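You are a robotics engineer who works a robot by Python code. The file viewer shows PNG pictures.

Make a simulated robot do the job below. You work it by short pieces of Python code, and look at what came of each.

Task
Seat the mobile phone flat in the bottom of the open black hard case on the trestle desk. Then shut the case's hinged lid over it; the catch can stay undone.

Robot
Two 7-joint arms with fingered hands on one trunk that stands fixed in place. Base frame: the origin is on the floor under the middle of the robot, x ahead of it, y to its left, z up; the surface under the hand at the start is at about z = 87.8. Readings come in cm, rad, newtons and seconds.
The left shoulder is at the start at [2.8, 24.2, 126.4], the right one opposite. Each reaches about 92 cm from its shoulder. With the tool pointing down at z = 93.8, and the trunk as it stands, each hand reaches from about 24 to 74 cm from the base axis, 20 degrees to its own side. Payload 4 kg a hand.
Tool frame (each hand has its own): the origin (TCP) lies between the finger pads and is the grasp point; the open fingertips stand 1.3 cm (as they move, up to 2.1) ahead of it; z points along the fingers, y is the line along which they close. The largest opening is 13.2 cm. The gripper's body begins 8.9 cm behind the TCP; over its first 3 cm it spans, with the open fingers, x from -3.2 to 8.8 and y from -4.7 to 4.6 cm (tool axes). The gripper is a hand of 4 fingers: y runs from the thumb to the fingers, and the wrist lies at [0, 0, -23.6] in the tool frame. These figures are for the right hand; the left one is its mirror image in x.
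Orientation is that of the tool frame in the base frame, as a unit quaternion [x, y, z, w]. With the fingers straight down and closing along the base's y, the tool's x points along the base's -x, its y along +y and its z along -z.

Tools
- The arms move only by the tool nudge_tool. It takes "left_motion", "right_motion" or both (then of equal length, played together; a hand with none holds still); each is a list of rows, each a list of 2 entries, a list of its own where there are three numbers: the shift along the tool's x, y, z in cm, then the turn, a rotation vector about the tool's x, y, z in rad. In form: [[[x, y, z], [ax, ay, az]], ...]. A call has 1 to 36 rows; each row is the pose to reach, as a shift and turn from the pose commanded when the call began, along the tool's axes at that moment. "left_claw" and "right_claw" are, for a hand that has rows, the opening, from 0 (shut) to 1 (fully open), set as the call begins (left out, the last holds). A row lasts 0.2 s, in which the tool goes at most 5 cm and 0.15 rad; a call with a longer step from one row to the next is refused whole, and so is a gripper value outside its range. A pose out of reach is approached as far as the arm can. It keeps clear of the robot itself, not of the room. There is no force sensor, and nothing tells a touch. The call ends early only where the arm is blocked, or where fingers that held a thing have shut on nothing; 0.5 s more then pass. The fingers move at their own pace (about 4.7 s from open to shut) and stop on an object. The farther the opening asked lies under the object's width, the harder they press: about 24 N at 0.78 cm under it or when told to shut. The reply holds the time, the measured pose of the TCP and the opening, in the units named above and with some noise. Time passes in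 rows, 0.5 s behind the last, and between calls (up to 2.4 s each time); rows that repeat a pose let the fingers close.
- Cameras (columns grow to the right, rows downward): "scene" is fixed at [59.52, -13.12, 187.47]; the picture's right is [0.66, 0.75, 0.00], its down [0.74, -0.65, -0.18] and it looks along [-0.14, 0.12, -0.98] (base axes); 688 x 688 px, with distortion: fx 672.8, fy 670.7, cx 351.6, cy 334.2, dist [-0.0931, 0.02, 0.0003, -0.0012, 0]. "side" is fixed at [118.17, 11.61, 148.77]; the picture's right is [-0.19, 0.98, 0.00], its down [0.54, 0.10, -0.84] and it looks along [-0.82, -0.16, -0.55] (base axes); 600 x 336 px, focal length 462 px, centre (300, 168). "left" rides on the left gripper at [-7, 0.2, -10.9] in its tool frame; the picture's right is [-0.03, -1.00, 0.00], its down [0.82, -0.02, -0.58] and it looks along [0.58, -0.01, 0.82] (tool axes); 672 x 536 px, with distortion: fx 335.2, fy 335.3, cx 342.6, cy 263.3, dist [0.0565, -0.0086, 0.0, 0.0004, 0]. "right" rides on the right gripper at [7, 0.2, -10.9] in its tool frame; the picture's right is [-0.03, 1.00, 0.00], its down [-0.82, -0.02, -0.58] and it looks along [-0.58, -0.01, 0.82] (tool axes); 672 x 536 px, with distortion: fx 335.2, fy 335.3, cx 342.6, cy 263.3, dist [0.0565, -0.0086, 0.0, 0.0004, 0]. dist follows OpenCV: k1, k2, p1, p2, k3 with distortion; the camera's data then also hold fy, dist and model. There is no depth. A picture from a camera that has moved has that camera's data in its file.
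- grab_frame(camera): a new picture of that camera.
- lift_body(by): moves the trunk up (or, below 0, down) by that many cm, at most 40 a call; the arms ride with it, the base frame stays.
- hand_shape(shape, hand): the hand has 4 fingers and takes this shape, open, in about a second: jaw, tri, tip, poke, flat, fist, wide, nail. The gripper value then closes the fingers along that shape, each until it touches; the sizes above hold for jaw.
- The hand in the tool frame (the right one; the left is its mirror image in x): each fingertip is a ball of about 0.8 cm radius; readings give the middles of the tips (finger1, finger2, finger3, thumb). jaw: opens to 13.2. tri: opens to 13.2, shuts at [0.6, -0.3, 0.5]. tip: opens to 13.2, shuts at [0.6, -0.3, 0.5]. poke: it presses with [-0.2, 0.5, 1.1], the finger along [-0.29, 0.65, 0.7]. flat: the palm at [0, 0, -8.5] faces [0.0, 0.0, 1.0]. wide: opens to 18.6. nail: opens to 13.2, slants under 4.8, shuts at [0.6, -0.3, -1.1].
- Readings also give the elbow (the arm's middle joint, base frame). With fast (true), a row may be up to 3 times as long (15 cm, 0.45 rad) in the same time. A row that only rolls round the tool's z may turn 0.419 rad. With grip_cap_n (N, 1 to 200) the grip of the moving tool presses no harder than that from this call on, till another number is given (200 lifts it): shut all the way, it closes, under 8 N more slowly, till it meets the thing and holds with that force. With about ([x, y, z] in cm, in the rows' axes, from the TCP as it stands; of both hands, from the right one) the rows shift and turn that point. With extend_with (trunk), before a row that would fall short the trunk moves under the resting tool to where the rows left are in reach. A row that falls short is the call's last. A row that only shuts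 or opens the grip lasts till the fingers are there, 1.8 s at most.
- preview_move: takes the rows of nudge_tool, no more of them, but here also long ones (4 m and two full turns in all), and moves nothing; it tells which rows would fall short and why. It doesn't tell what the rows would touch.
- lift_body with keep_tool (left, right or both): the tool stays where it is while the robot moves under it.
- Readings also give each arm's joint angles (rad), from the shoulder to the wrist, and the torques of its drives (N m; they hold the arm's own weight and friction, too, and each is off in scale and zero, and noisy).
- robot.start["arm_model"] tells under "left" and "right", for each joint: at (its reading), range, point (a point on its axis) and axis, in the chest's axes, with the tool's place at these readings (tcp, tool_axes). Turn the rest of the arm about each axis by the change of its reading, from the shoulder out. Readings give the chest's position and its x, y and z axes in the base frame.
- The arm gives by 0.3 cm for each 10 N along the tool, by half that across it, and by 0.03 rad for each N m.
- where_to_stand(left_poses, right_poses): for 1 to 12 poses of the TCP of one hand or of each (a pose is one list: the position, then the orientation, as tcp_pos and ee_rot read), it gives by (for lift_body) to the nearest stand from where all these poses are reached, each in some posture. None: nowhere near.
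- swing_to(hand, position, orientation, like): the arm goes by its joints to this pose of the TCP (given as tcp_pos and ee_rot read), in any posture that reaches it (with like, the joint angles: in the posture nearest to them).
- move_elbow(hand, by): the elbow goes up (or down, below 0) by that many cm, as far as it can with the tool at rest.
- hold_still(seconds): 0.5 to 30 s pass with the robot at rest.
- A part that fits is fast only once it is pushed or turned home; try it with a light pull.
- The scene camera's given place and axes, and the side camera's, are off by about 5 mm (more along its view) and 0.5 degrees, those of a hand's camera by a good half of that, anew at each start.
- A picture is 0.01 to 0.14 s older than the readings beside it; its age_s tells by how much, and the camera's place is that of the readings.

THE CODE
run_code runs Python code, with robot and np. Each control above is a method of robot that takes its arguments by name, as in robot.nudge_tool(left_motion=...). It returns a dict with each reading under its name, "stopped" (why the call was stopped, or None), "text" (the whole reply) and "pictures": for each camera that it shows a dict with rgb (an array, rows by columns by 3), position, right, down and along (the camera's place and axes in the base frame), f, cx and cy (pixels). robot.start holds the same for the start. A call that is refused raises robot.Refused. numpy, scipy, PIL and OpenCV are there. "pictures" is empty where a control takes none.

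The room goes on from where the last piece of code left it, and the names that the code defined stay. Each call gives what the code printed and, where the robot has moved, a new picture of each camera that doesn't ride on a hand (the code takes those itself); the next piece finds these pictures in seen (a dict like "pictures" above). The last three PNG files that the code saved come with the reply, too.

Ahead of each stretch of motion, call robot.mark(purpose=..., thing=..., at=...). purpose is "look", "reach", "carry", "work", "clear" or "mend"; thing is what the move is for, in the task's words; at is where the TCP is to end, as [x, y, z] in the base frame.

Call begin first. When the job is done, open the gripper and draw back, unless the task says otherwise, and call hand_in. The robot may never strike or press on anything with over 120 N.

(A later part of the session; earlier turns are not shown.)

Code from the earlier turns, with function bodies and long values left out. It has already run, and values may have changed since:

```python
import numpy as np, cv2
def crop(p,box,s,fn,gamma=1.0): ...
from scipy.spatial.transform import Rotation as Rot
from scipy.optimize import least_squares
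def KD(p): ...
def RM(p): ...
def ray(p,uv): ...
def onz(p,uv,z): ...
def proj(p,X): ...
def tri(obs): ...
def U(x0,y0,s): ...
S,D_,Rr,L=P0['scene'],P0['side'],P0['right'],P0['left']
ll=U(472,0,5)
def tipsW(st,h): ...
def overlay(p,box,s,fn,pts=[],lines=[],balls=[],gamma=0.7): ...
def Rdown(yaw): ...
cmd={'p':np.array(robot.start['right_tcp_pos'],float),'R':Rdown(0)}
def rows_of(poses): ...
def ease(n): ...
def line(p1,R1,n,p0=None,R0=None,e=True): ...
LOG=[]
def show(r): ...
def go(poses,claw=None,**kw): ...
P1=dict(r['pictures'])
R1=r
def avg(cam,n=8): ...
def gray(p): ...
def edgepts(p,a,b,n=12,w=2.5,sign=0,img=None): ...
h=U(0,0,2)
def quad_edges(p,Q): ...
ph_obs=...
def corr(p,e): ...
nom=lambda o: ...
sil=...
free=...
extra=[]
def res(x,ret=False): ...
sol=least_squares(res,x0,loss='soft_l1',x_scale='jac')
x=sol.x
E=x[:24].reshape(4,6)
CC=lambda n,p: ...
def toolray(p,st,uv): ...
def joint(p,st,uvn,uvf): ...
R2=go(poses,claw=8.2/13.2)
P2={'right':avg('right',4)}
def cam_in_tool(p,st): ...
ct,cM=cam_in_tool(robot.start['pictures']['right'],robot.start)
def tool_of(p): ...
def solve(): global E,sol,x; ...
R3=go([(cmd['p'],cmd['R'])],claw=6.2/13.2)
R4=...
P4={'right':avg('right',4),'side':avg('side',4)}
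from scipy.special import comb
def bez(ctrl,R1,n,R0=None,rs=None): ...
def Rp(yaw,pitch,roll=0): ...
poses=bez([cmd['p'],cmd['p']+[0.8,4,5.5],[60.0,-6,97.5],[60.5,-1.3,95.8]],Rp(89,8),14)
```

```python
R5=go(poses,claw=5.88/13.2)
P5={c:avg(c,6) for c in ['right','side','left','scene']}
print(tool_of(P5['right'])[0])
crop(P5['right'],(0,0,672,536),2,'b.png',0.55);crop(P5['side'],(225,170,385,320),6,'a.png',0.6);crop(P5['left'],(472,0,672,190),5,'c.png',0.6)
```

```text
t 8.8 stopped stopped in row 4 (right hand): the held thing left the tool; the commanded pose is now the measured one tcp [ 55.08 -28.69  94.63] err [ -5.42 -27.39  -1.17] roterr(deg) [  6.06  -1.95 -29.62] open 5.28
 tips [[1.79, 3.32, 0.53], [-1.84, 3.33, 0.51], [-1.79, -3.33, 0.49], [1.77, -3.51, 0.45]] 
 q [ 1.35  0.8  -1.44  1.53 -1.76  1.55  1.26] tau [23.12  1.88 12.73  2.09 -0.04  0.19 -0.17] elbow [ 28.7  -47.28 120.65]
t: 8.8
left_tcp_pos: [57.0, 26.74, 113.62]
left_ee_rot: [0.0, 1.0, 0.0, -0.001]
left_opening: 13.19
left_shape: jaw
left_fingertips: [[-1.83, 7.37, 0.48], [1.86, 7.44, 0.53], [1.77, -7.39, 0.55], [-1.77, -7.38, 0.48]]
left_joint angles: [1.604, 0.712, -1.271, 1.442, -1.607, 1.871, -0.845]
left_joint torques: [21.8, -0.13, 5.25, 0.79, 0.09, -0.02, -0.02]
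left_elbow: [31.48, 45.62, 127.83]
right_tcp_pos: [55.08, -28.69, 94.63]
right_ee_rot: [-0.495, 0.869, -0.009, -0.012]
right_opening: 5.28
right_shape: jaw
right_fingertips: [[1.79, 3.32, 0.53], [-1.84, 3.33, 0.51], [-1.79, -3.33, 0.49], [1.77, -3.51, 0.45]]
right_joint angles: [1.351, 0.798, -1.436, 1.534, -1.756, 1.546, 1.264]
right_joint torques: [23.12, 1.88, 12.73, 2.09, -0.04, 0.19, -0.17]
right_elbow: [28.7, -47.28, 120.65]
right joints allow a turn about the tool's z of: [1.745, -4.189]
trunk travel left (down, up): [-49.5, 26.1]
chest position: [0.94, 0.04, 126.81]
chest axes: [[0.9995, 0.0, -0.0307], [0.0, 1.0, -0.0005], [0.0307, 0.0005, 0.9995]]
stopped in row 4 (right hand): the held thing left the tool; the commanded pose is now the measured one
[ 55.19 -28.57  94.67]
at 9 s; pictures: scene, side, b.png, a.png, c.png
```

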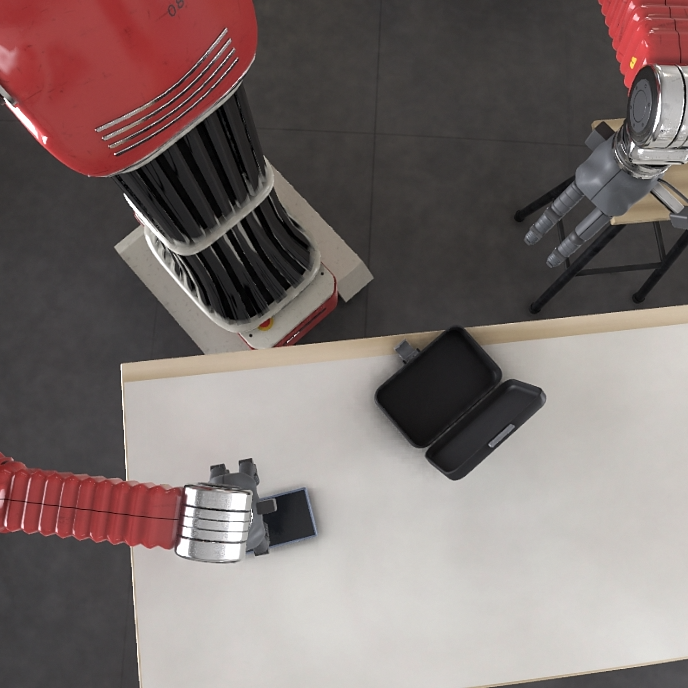

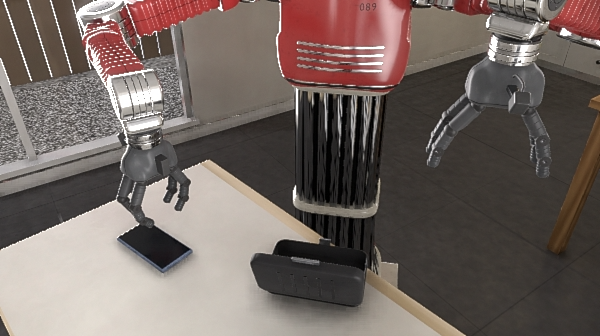

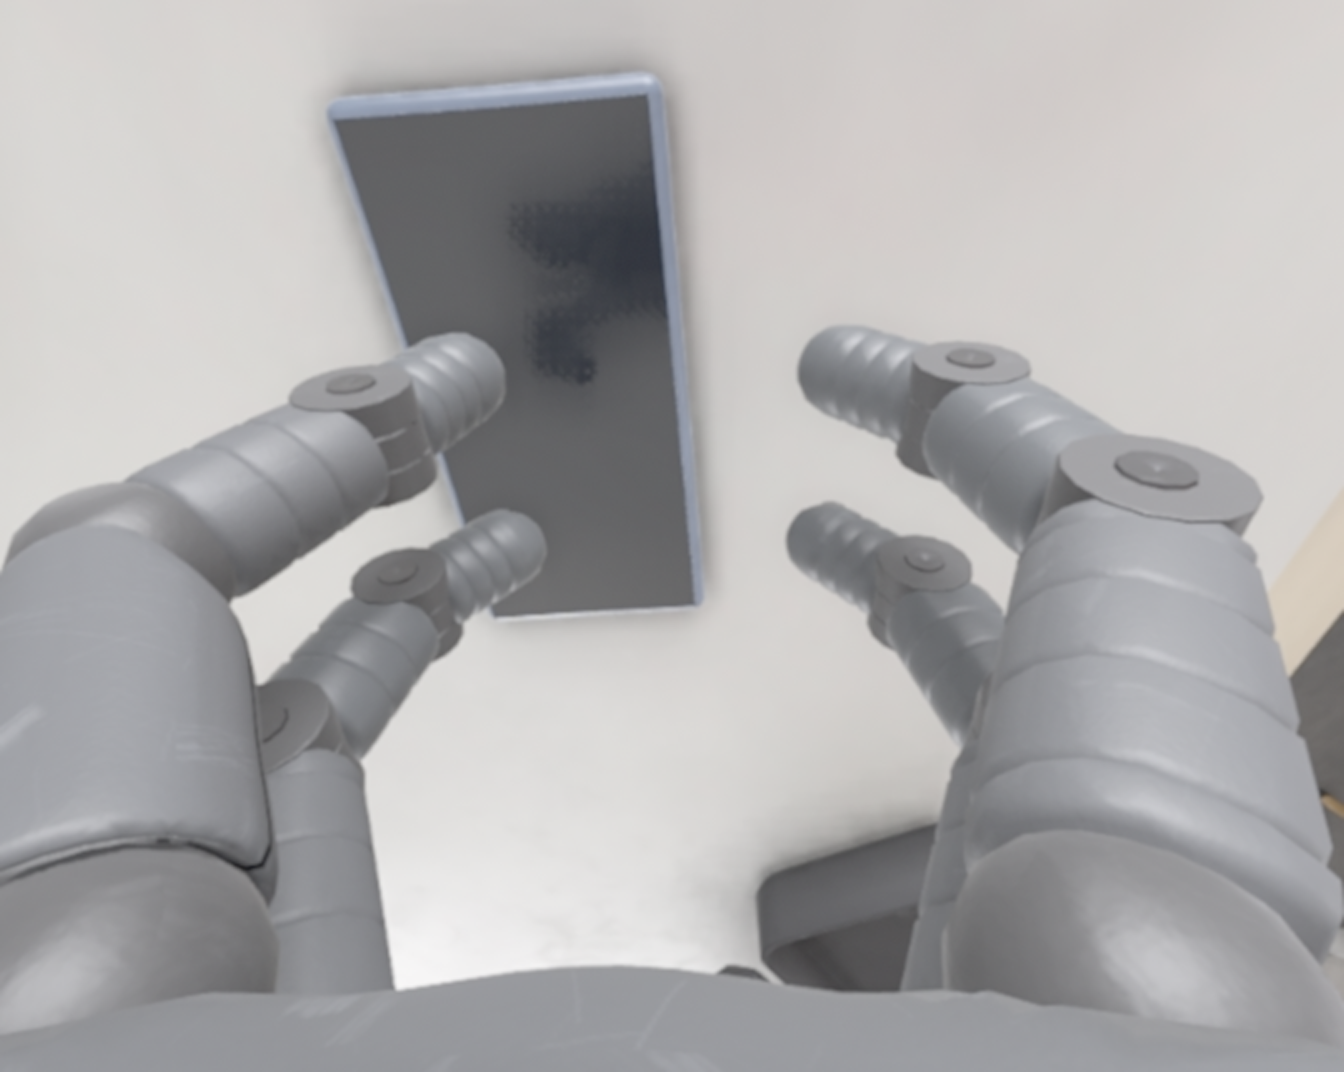

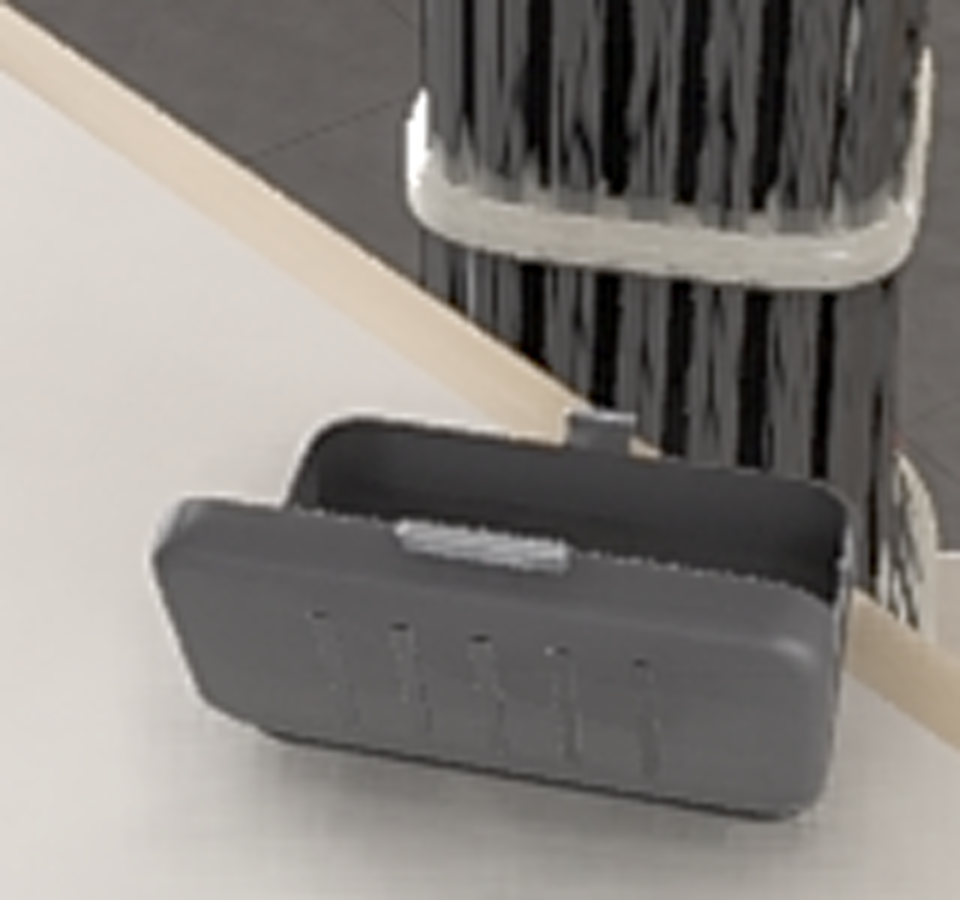

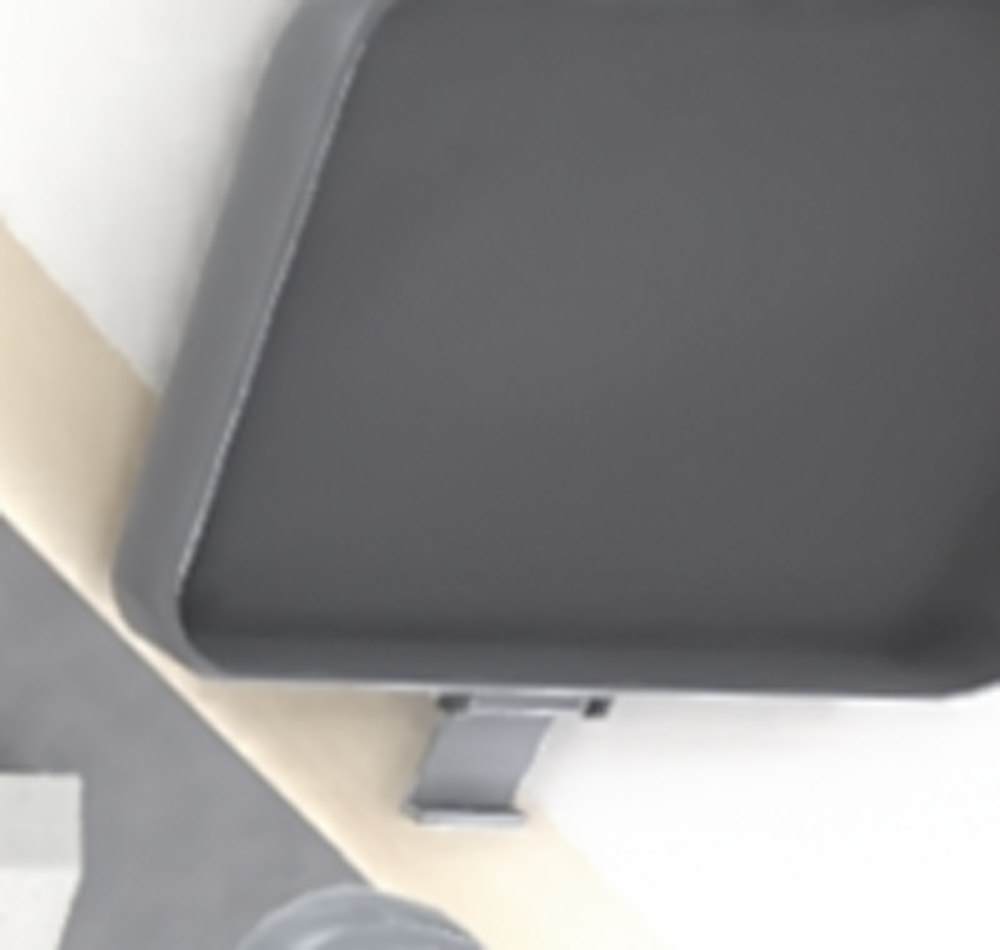

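```python
tp,tR=tool_of(P5['right']);Rm=Rot.from_quat(R5['right_ee_rot'])
cmd['p']=(tp+np.array(R5['right_tcp_pos']))/2;cmd['R']=Rot.concatenate([tR,Rm]).mean()
# weight the fingertip silhouettes more
def f_sil(x,C):
    o=[]
    for n,p,X,uvs in sil:
        q=C(n,p);tp,tR=tool_of(p);Xl=Rot.from_quat(R1['right_ee_rot']).inv().apply(X-R1['right_tcp_pos']);Xw=tp+tR.apply(Xl)
        for uv in uvs:
            oo,d=ray(q,uv);o.append((np.linalg.norm(np.cross(Xw-oo,d))-x[39])/0.03)
    return o
extra[:]=[f_sil];solve()
q=CC('right',P5['right'])
for z in (x[26],):
    Q=np.array([onz(q,h(*uv),z) for uv in [(648,95),(694,603),(497,616),(335,121)]]);print(Q)
    pc=Q.mean(0);d=(Q[1]+Q[2]-Q[0]-Q[3])/2;yaw=np.degrees(np.arctan2(d[1],d[0]));print(pc,yaw,np.linalg.norm(d),np.linalg.norm(Q[0]-Q[3]),np.linalg.norm(Q[1]-Q[2]))
print('DIP at grip',joint(P4['right'],R4,h(314,387),h(354,578)),joint(P4['right'],R4,h(1017,359),h(961,564)))
# phone pose in tool frame before and after lift
def pnp(p,uvs):
    q=CC('right',p);tp,tR=tool_of(p);Lh,Wh=x[28]/2,x[29]/2
    M=np.array([[Lh,Wh,0],[-Lh,Wh,0],[-Lh,-Wh,0],[Lh,-Wh,0]])
    f=lambda a:(proj(q,tp+tR.apply(a[:3]+Rot.from_rotvec(a[3:]).apply(M)))-np.array(uvs)).ravel()
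    s=least_squares(f,np.array([-2,0,.5,0,0,0.]));return s.x[:3],np.degrees(s.x[3:]),np.abs(s.fun).max()
print(pnp(P2['right'],[h(845,342),h(794,811),h(563,816),h(457,351)]))
print(pnp(P4['right'],[h(842,346),h(792,799),h(563,804),h(455,355)]))
crop(P5['side'],(105,175,215,285),10,'a.png',0.7);crop(P1['side'],(150,235,205,280),18,'b.png',0.8)
```

```text
49.8837252518649 183
[[ 0.04  0.21 -0.38]
 [-0.12 -0.06  0.29]
 [ 0.41  0.26  0.56]
 [ 0.17  0.08 -0.39]] [[-0.14  0.16  0.62]
 [ 0.02 -0.21  0.42]
 [-0.04  0.07  0.14]
 [-0.04  0.19  0.04]]
phone [ 57.03 -28.93  88.79   0.91  13.67   6.5 ] 52.410032844974765 [0.03 0.04 0.07 0.   0.07 0.03]
case [60.79  2.98 91.03  1.55 16.71 10.71] 88.95680549245742 [0.09 0.11 0.15 0.01 0.16 0.13]
desk [  2.52 -38.92  87.52   0.8 ] [0.   0.16 0.26 0.02]
[[ 52.45 -33.56  88.79]
 [ 58.76 -21.6   88.79]
 [ 64.43 -24.53  88.79]
 [ 58.2  -36.56  88.79]]
[ 58.46 -29.06  88.79] 62.407513030178386 13.5333145273628 6.489462116133231 6.374323061380295
DIP at grip (array([ 2.42, -5.16, -0.82]), array([ 2.49, -5.59, -1.05])) (array([ 2.82,  5.02, -1.49]), array([ 2.82,  5.02, -1.49]))
(array([-4.52, -0.06,  0.54]), array([ 0.01, -0.04, -0.12]), np.float64(0.5367630582096581))
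(array([-4.57, -0.1 ,  0.73]), array([-0.05,  1.71, -0.16]), np.float64(1.1214393782174739))
at 9 s; pictures: a.png, b.png
```

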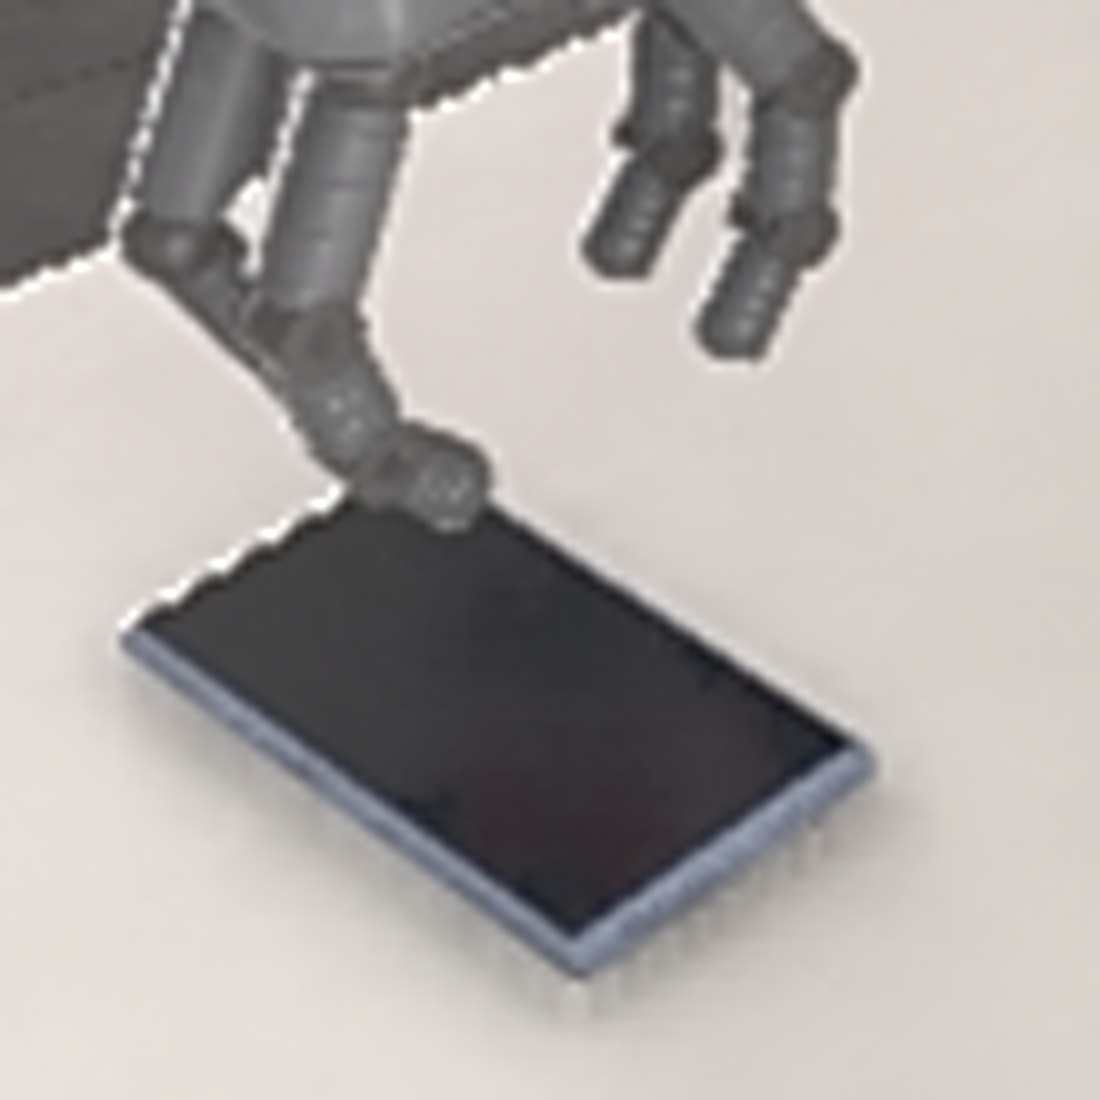

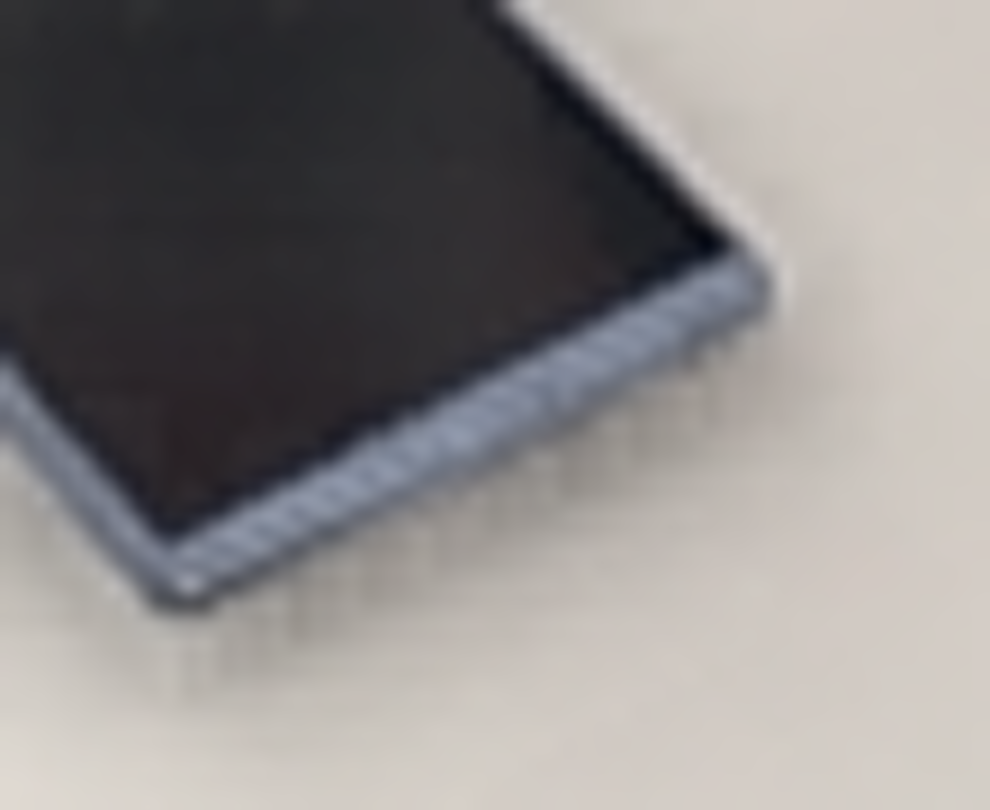

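```python
def go(poses,claw=None,**kw):
    a=dict(right_motion=rows_of(poses),**kw)
    if claw is not None: a['right_claw']=float(claw)
    r=robot.nudge_tool(**a)
    cmd['p']=np.array(poses[-1][0],float);cmd['R']=poses[-1][1]
    LOG.append(r);show(r)
    if r['stopped'] and 'measured one' in r['stopped']:
        cmd['p']=np.array(r['right_tcp_pos'],float);cmd['R']=Rot.from_quat(r['right_ee_rot'])
    return r
robot.mark(purpose='mend',thing='mobile phone',at=[58.46,-29.06,89.2])
g=np.array([58.55,-29.06,89.0])
R6=go(bez([cmd['p'],[58.2,-29.0,94.2],[58.55,-29.06,92.5],g],Rdown(62.5),10),claw=8.0/13.2)
P6={'right':avg('right',4)};print(tool_of(P6['right'])[0],tipsW(R6,'right'))
crop(P6['right'],(0,0,672,536),2,'b.png',0.7)
```

```text
t 11.3 stopped None tcp [ 58.66 -28.88  89.28] err [0.11 0.18 0.28] roterr(deg) [0.14 0.22 0.17] open 8.0
 tips [[1.78, 4.88, 0.48], [-1.68, 4.73, 0.49], [-1.77, -4.81, 0.55], [1.78, -4.74, 0.45]] 
 q [ 1.28  0.71 -1.45  1.31 -1.78  1.43  1.08] tau [21.02  1.94  9.9   2.6   0.18 -0.14 -0.1 ] elbow [ 30.09 -45.1  118.09]
[ 58.6  -28.98  89.35] [[ 53.51 -28.22  88.82]
 [ 55.23 -25.22  88.81]
 [ 63.74 -29.51  88.71]
 [ 62.05 -32.64  88.81]]
at 11 s; pictures: scene, side, b.png
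```

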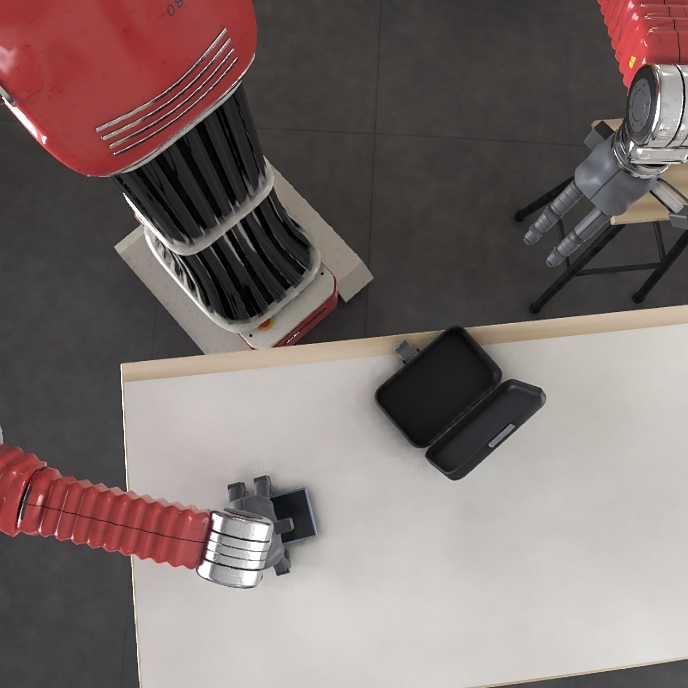

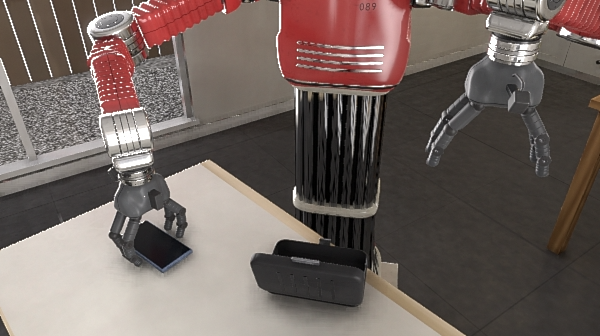

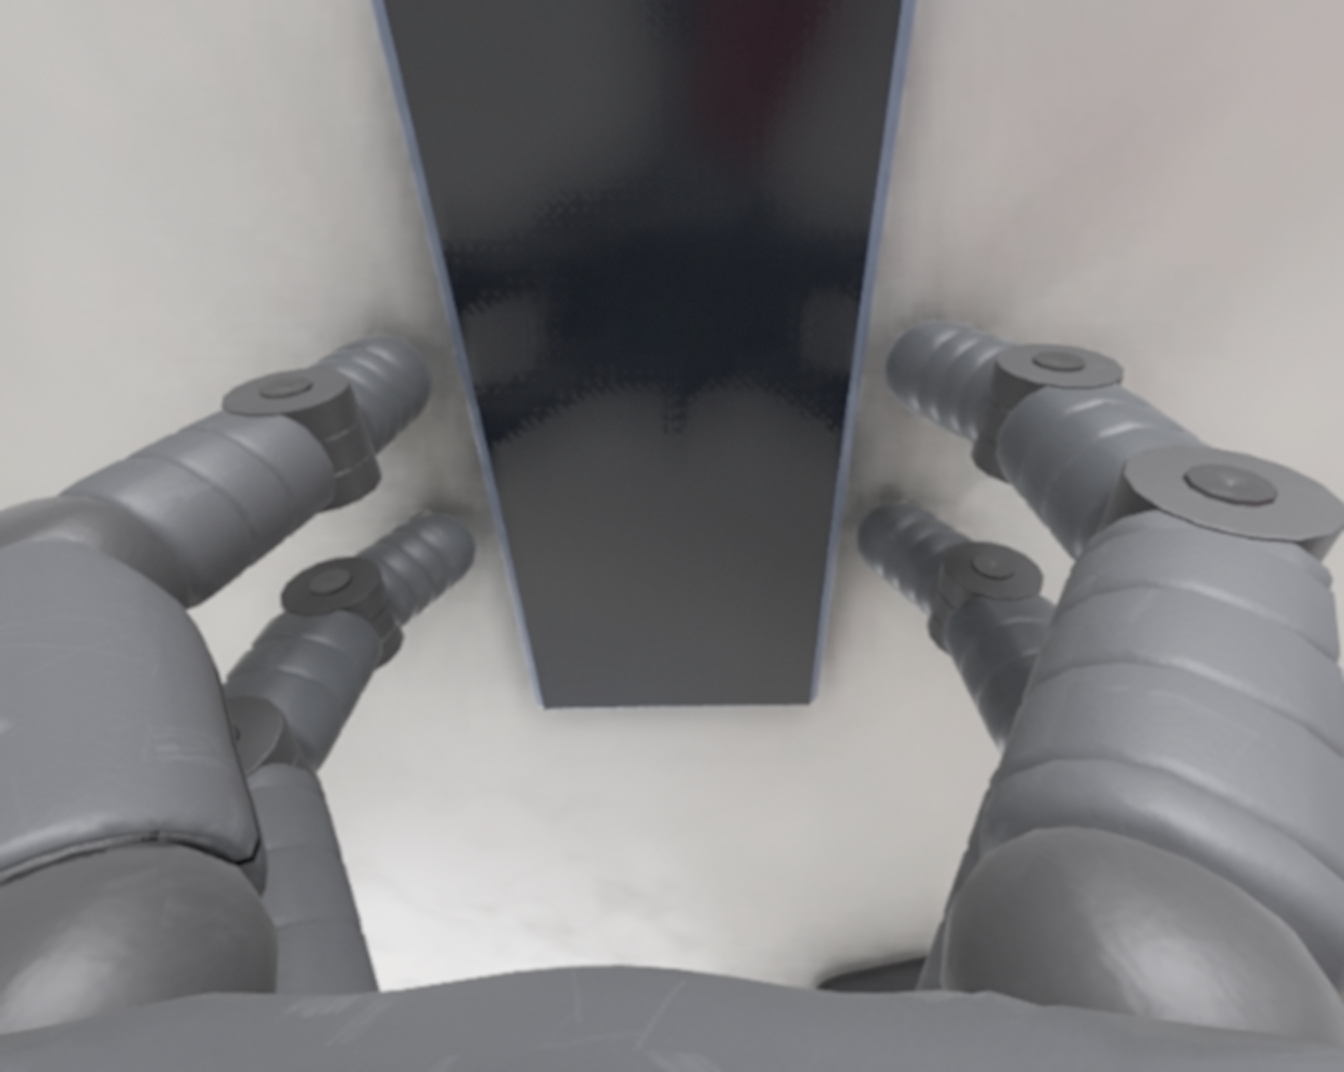

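```python
def phone_in_hand(p):
    q=CC('right',p);tp,tR=tool_of(p);Lh,Wh=x[28]/2,x[29]/2
    eR=edgepts(p,h(901,10),h(812,700),14,4,-1);eL=edgepts(p,h(388,10),h(545,703),14,4,1);eF=edgepts(p,h(545,706),h(810,702),8,7,1)
    def f(a):
        R=tR*Rot.from_rotvec(a[3:]);c=tp+tR.apply(a[:3]);o=[]
        for pts,k,val in [(eR,1,Wh),(eL,1,-Wh),(eF,0,-Lh)]:
            for uv in pts:
                oo,d=ray(q,uv);oo=R.inv().apply(oo-c);d=R.inv().apply(d);o.append((oo-d*oo[2]/d[2])[k]-val)
        return o
    s=least_squares(f,np.array([0,0,.5,0,0,0.]),loss='soft_l1',f_scale=0.02);return np.round(s.x[:3],3).tolist(),np.degrees(s.x[3:]),np.abs(s.fun).max()
print('before',phone_in_hand(P6['right']))
R7=go([(cmd['p']+[0,0,-0.08],cmd['R'])]*5,claw=6.1/13.2,grip_cap_n=9)
P7={'right':avg('right',3)};print('closed',phone_in_hand(P7['right']))
if 6.5<R7['right_opening']<7.1:
    R8=go(line(cmd['p']+[0,0,1.7],cmd['R'],4))
    P8={'right':avg('right',3)};print('lifted',phone_in_hand(P8['right']))
    crop(P8['right'],(0,0,672,536),2,'b.png',0.7)
```

```text
before ([0.108, 0.055, 0.491], array([-0.32, -0.03,  0.18]), np.float64(0.017259411857970086))
t 13.5 stopped None tcp [ 58.44 -28.93  89.12] err [-0.11  0.13  0.2 ] roterr(deg) [0.29 0.18 0.17] open 6.6
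 tips [[1.85, 4.19, 0.53], [-1.84, 4.17, 0.53], [-1.76, -4.05, 0.5], [1.76, -4.11, 0.52]] 
 q [ 1.28  0.71 -1.45  1.31 -1.78  1.43  1.08] tau [19.53  2.16  8.51  1.93 -0.21 -0.09 -0.1 ] elbow [ 30.09 -45.1  118.09]
closed ([0.163, 0.058, 0.46], array([-0.11,  0.06,  0.35]), np.float64(0.01068279814549511))
t 14.7 stopped None tcp [ 58.5  -29.03  90.59] err [-0.05  0.03 -0.03] roterr(deg) [0.08 0.31 0.17] open 6.59
 tips [[1.85, 4.19, 0.53], [-1.84, 4.17, 0.53], [-1.76, -4.05, 0.5], [1.76, -4.11, 0.52]] 
 q [ 1.3   0.72 -1.44  1.33 -1.77  1.46  1.09] tau [25.4   2.88 12.31  2.12  0.04  0.02 -0.07] elbow [ 30.19 -45.04 118.79]
lifted ([0.193, 0.05, 0.459], array([-0.1 , -0.08,  0.31]), np.float64(0.17750281306062732))
at 15 s; pictures: scene, side, b.png
```

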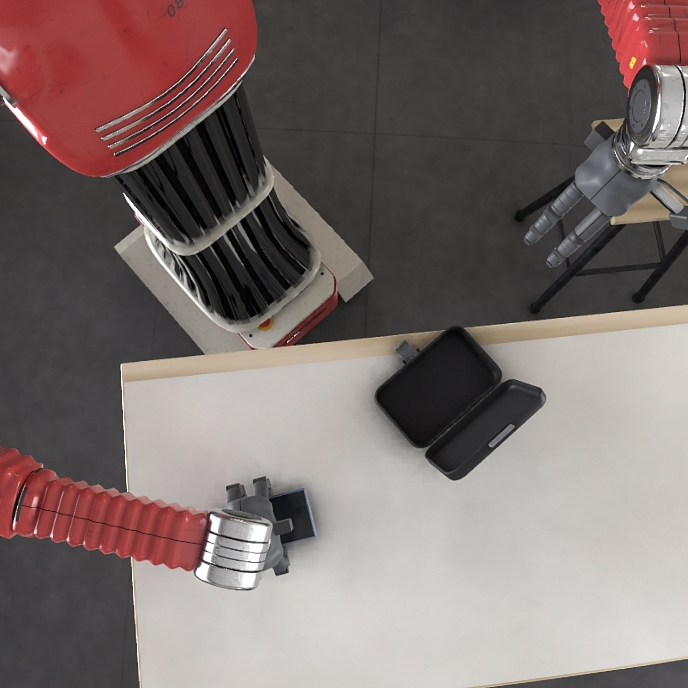

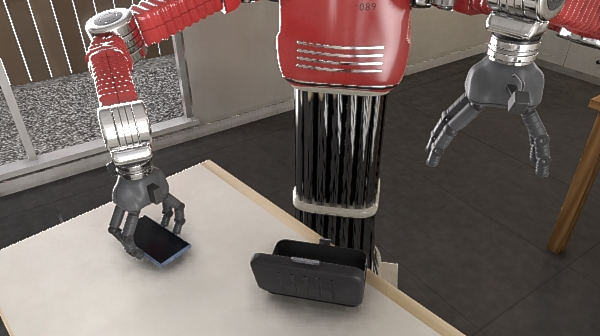

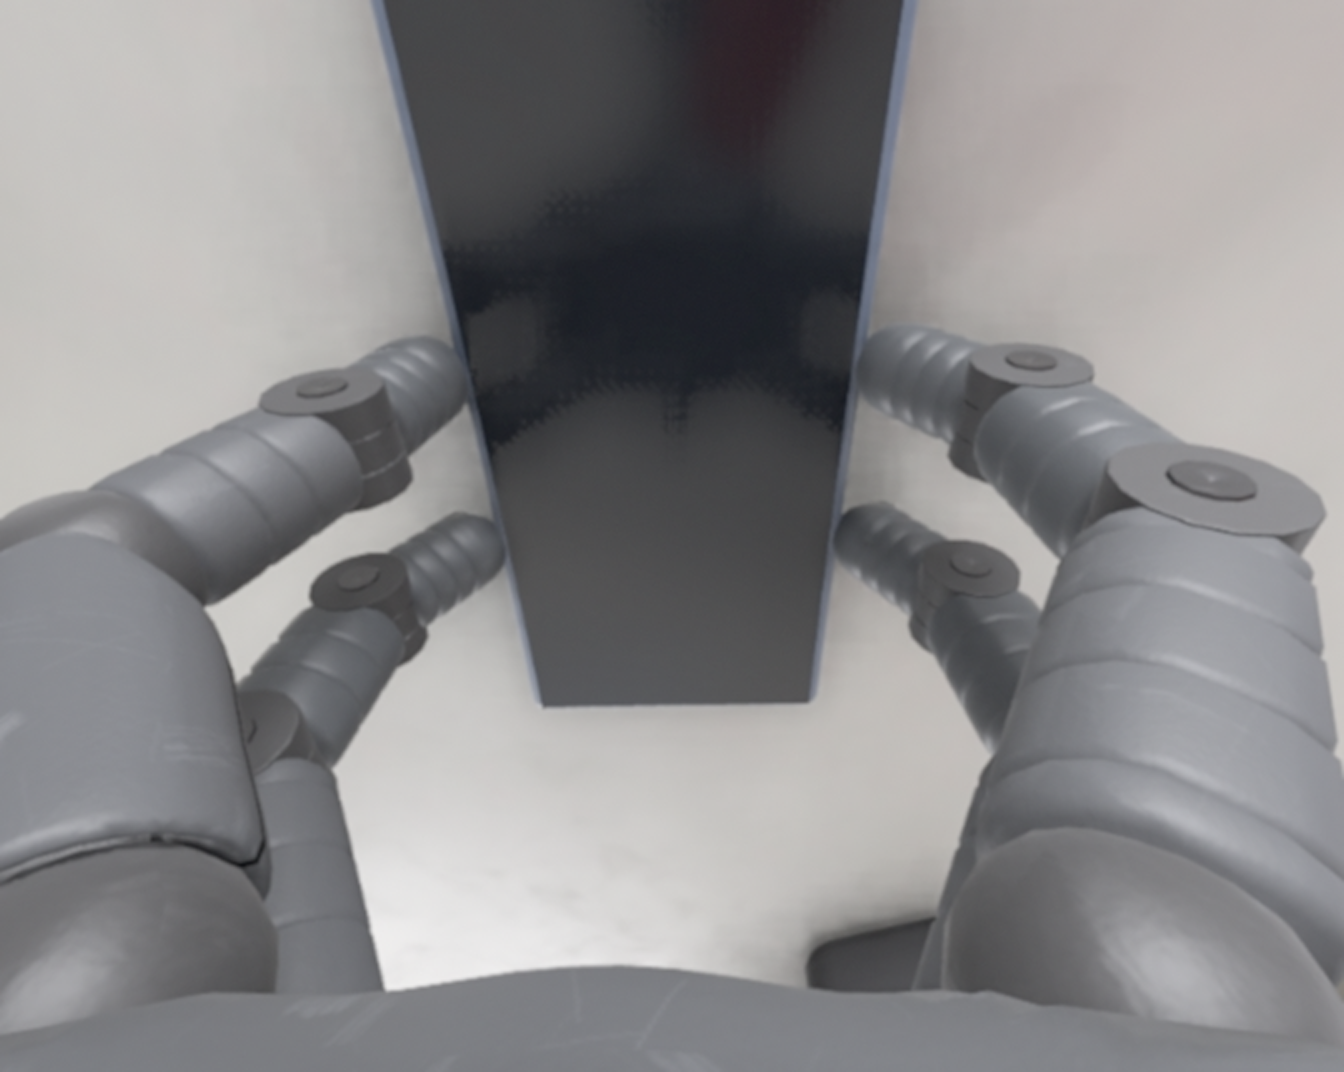

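```python
robot.mark(purpose='carry',thing='mobile phone',at=[60.8,3.1,91.5])
poses=bez([cmd['p'],cmd['p']+[0.3,7,4.2],[59.6,-5,94.8],[60.75,3.1,93.8]],Rdown(89.2),17)
print([np.round(p+R.apply([-7.1,-3.5,1.4]),1).tolist() for p,R in poses])
R9=go(poses)
P9={c:avg(c,6) for c in ['right','side','left','scene']}
print(tool_of(P9['right'])[0],phone_in_hand(P9['right']))
crop(P9['right'],(0,0,672,536),2,'b.png',0.55);crop(P9['side'],(225,170,385,320),6,'a.png',0.6);crop(P9['left'],(472,0,672,190),5,'c.png',0.6)
```

```text
[[64.9, -24.1, 89.3], [64.9, -23.4, 89.7], [64.8, -22.2, 90.2], [64.8, -20.5, 90.7], [64.7, -18.3, 91.3], [64.6, -15.6, 91.9], [64.6, -12.5, 92.3], [64.5, -9.1, 92.6], [64.4, -5.6, 92.8], [64.4, -2.2, 92.9], [64.4, 0.9, 92.9], [64.3, 3.7, 92.9], [64.3, 6.0, 92.8], [64.3, 7.8, 92.6], [64.3, 9.1, 92.5], [64.3, 9.9, 92.4], [64.3, 10.2, 92.4]]
t 18.5 stopped None tcp [60.7   3.28 93.69] err [-0.05  0.18 -0.11] roterr(deg) [-0.   -0.16 -0.01] open 6.59
 tips [[1.85, 4.19, 0.53], [-1.84, 4.17, 0.53], [-1.76, -4.05, 0.5], [1.76, -4.11, 0.52]] 
 q [ 1.4  -0.04 -1.48  0.84 -1.79  1.51  0.89] tau [27.56 -0.44  9.7   2.14 -0.04 -0.04 -0.05] elbow [ 37.2  -19.91 120.44]
[60.66  3.12 93.76] ([0.15, 0.058, 0.479], array([0.46, 0.04, 0.28]), np.float64(0.03015744992538183))
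at 18 s; pictures: scene, side, b.png, a.png, c.png
```

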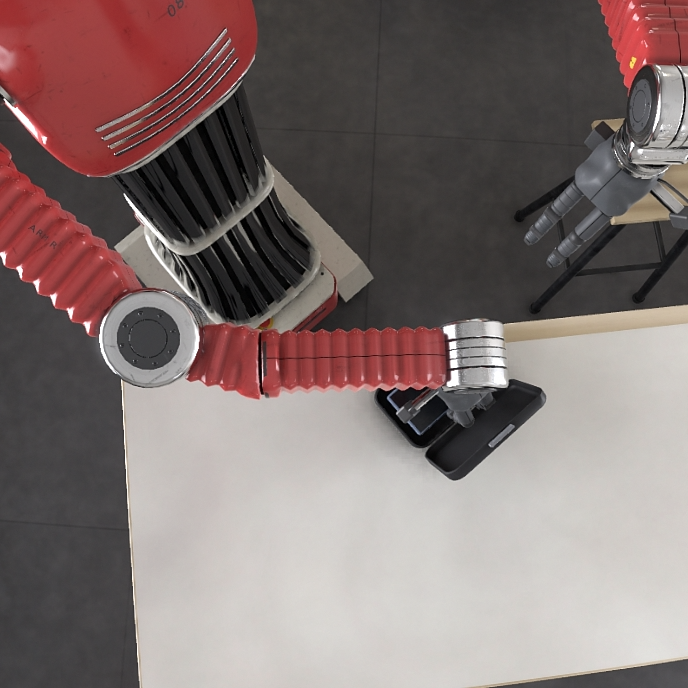

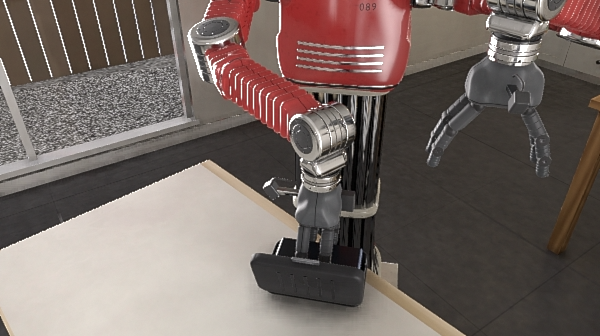

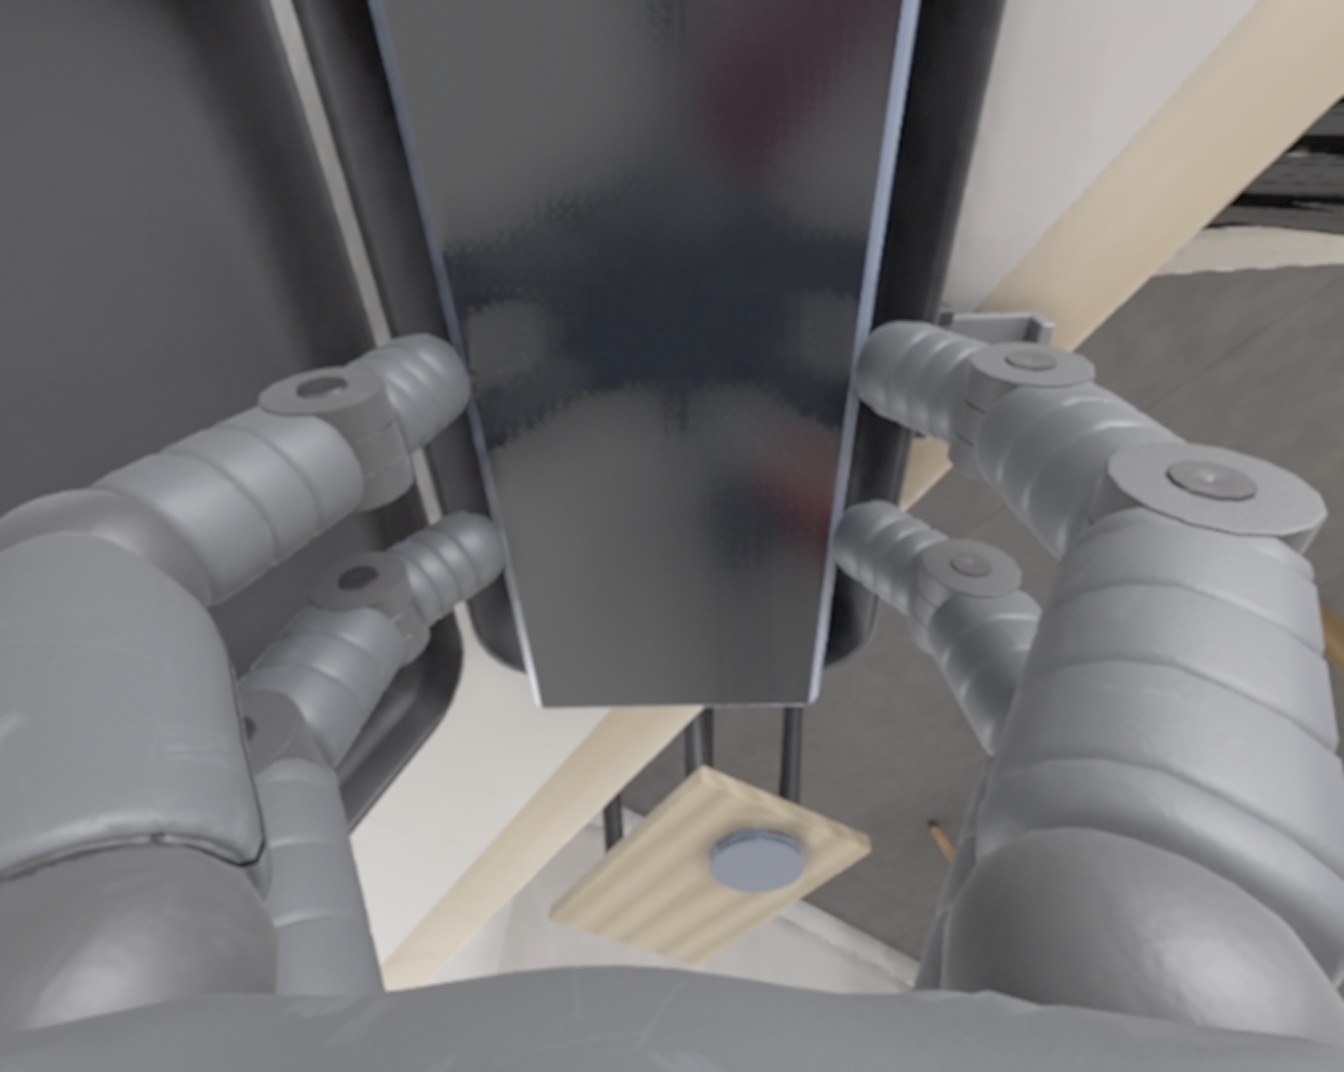

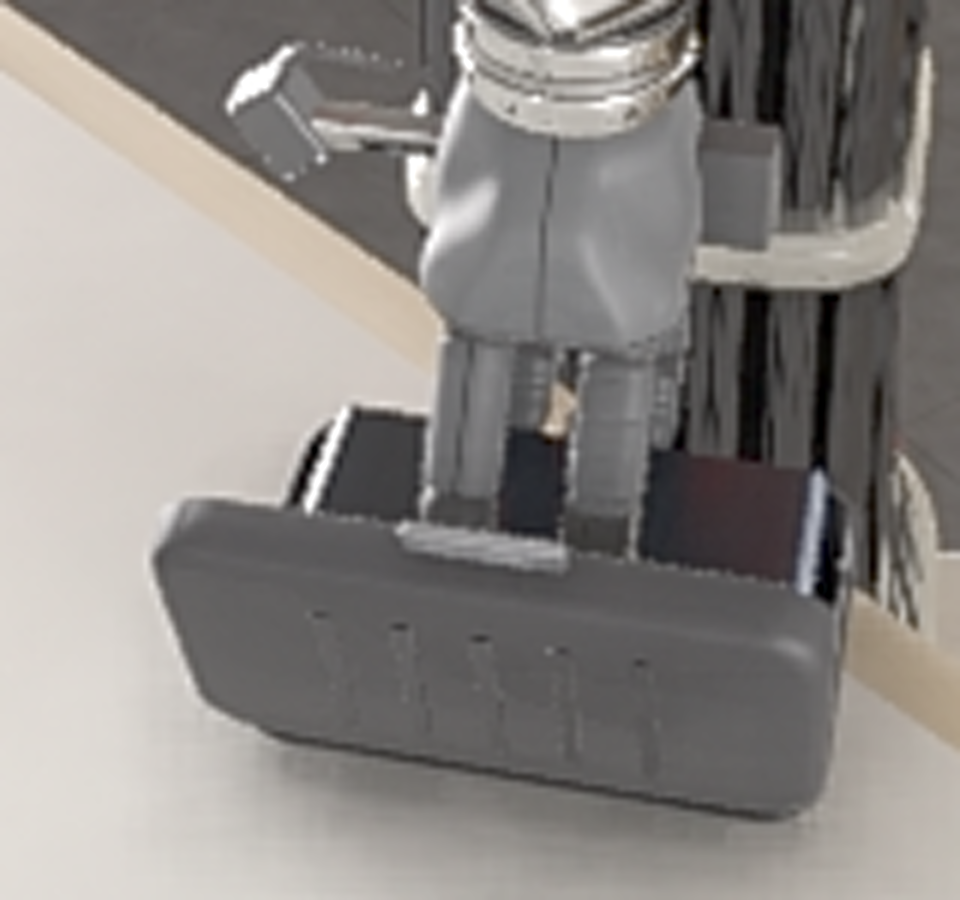

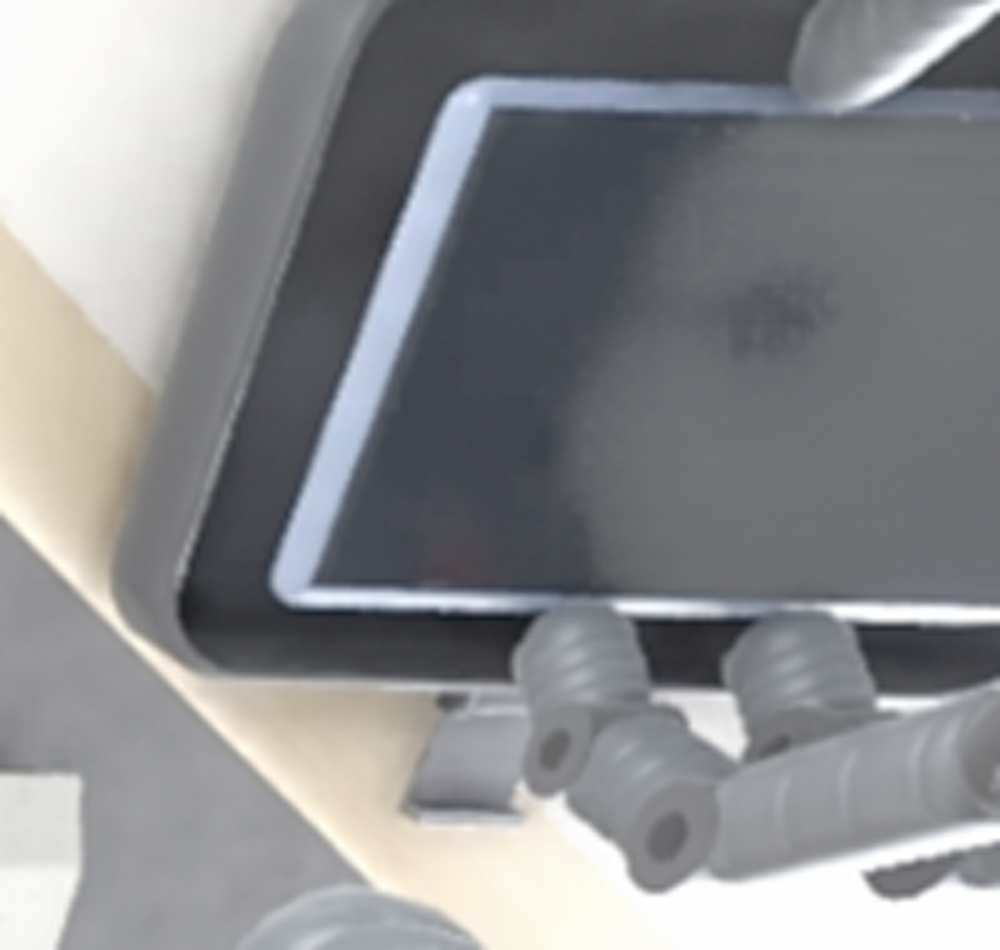

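```python
p=P9['right']
eF=np.vstack([edgepts(p,h(1004,5),h(942,305),4,3,-1),[h(907,470)],[h(878,605)]]);eB=np.vstack([edgepts(p,h(296,5),h(390,335),4,3,1),[h(438,505)],[h(471,615)]])
rim9=[('right',p,0,eF),('right',p,2,eB)]
def f9(x,C):
    ca=x[30:36];u=np.array([np.cos(ca[3]),np.sin(ca[3]),0]);v=np.array([-u[1],u[0],0]);c=ca[:3];o=[]
    for n,p,i,uvs in rim9:
        ax=v if i==0 else -v
        for uv in uvs:o.append(((onz(C(n,p),uv,c[2])-c)@ax-ca[5]/2)/0.08)
    tp,tR=tool_of(P9['right'])
    for n,loc,uv in [('left',(-1,-1),ll(497,108)),('left',(-1,1),ll(310,587)),('side',(1,1),U(225,170,6)(353,407)),('side',(-1,1),U(225,170,6)(812,472))]:
        X=tp+tR.apply([0.16+loc[0]*x[28]/2,0.03+loc[1]*x[29]/2,0.47]);o+=list((proj(C(n,P9[n]),X)[0]-uv)/0.8)
    return o
extra[:]=[f_sil,f9];solve()
q=CC('right',p);tp,tR=tool_of(p)
for z in (90.8,91.0,91.2):
    print(z,'front',np.array([tR.inv().apply(onz(q,uv,z)-tp)[:2] for uv in eF]).tolist()[::5],'back',np.array([tR.inv().apply(onz(q,uv,z)-tp)[:2] for uv in eB]).tolist()[::5])
    print('   far',[tR.inv().apply(onz(q,h(*uv),z)-tp) for uv in [(525,671),(826,667)]],'lid edge',[tR.inv().apply(onz(q,h(*uv),z)-tp) for uv in [(272,5),(373,335)]])
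for f in free:print(tri([(CC(n,pp),uv) for n,pp,uv in f]))
crop(p,(110,0,290,200),5,'a.png',0.4);crop(p,(400,40,560,240),5,'b.png',0.4);crop(p,(150,280,470,430),4,'c.png',0.4)
```

```text
53.38495884626498 203
[[ 0.1   0.25 -0.29]
 [-0.07 -0.04  0.37]
 [ 0.4   0.27  0.55]
 [ 0.27  0.13 -0.39]] [[-0.12  0.07  0.53]
 [ 0.09 -0.27  0.3 ]
 [-0.01  0.12  0.06]
 [-0.11  0.24  0.06]]
phone [ 57.02 -28.94  88.81   0.92  13.65   6.5 ] 52.53062054470689 [0.03 0.04 0.06 0.   0.06 0.03]
case [60.66  2.92 91.11  1.55 16.66 10.69] 88.82804279274502 [0.03 0.08 0.12 0.01 0.14 0.1 ]
desk [  2.52 -38.98  87.68   0.8 ] [0.   0.15 0.21 0.02]
90.8 front [[6.2555050239957195, 5.522712867585036], [-5.746489772727134, 5.413654647740782]] back [[6.444809103124163, -5.4477358376596055], [-5.855885246977739, -5.436459591757157]]
   far [array([-8.04, -4.34,  2.94]), array([-8.08,  4.27,  2.91])] lid edge [array([ 6.85, -5.75,  3.  ]), array([ 1.76, -5.8 ,  2.98])]
91.0 front [[6.257465330360704, 5.448889828133207], [-5.565541166001322, 5.341458016710296]] back [[6.443946277505801, -5.357954242948168], [-5.673305202283911, -5.346846162098483]]
   far [array([-7.83, -4.27,  2.74]), array([-7.86,  4.21,  2.72])] lid edge [array([ 6.84, -5.66,  2.8 ]), array([ 1.83, -5.7 ,  2.78])]
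91.2 front [[6.259425636725687, 5.3750667886813766], [-5.38459255927551, 5.269261385679808]] back [[6.443083451887441, -5.268172648236717], [-5.490725157590084, -5.2572327324398245]]
   far [array([-7.61, -4.19,  2.54]), array([-7.64,  4.16,  2.52])] lid edge [array([ 6.84, -5.56,  2.6 ]), array([ 1.9 , -5.61,  2.58])]
(array([52.24,  4.1 , 89.53]), array([0.08, 0.13, 0.14]))
(array([52.28,  2.01, 89.62]), array([0.06, 0.07, 0.04]))
(array([ 70.65,   4.67, 101.68]), array([0.01, 0.01]))
(array([ 70.55,   0.63, 101.52]), array([0.06, 0.06]))
at 18 s; pictures: a.png, b.png, c.png
```

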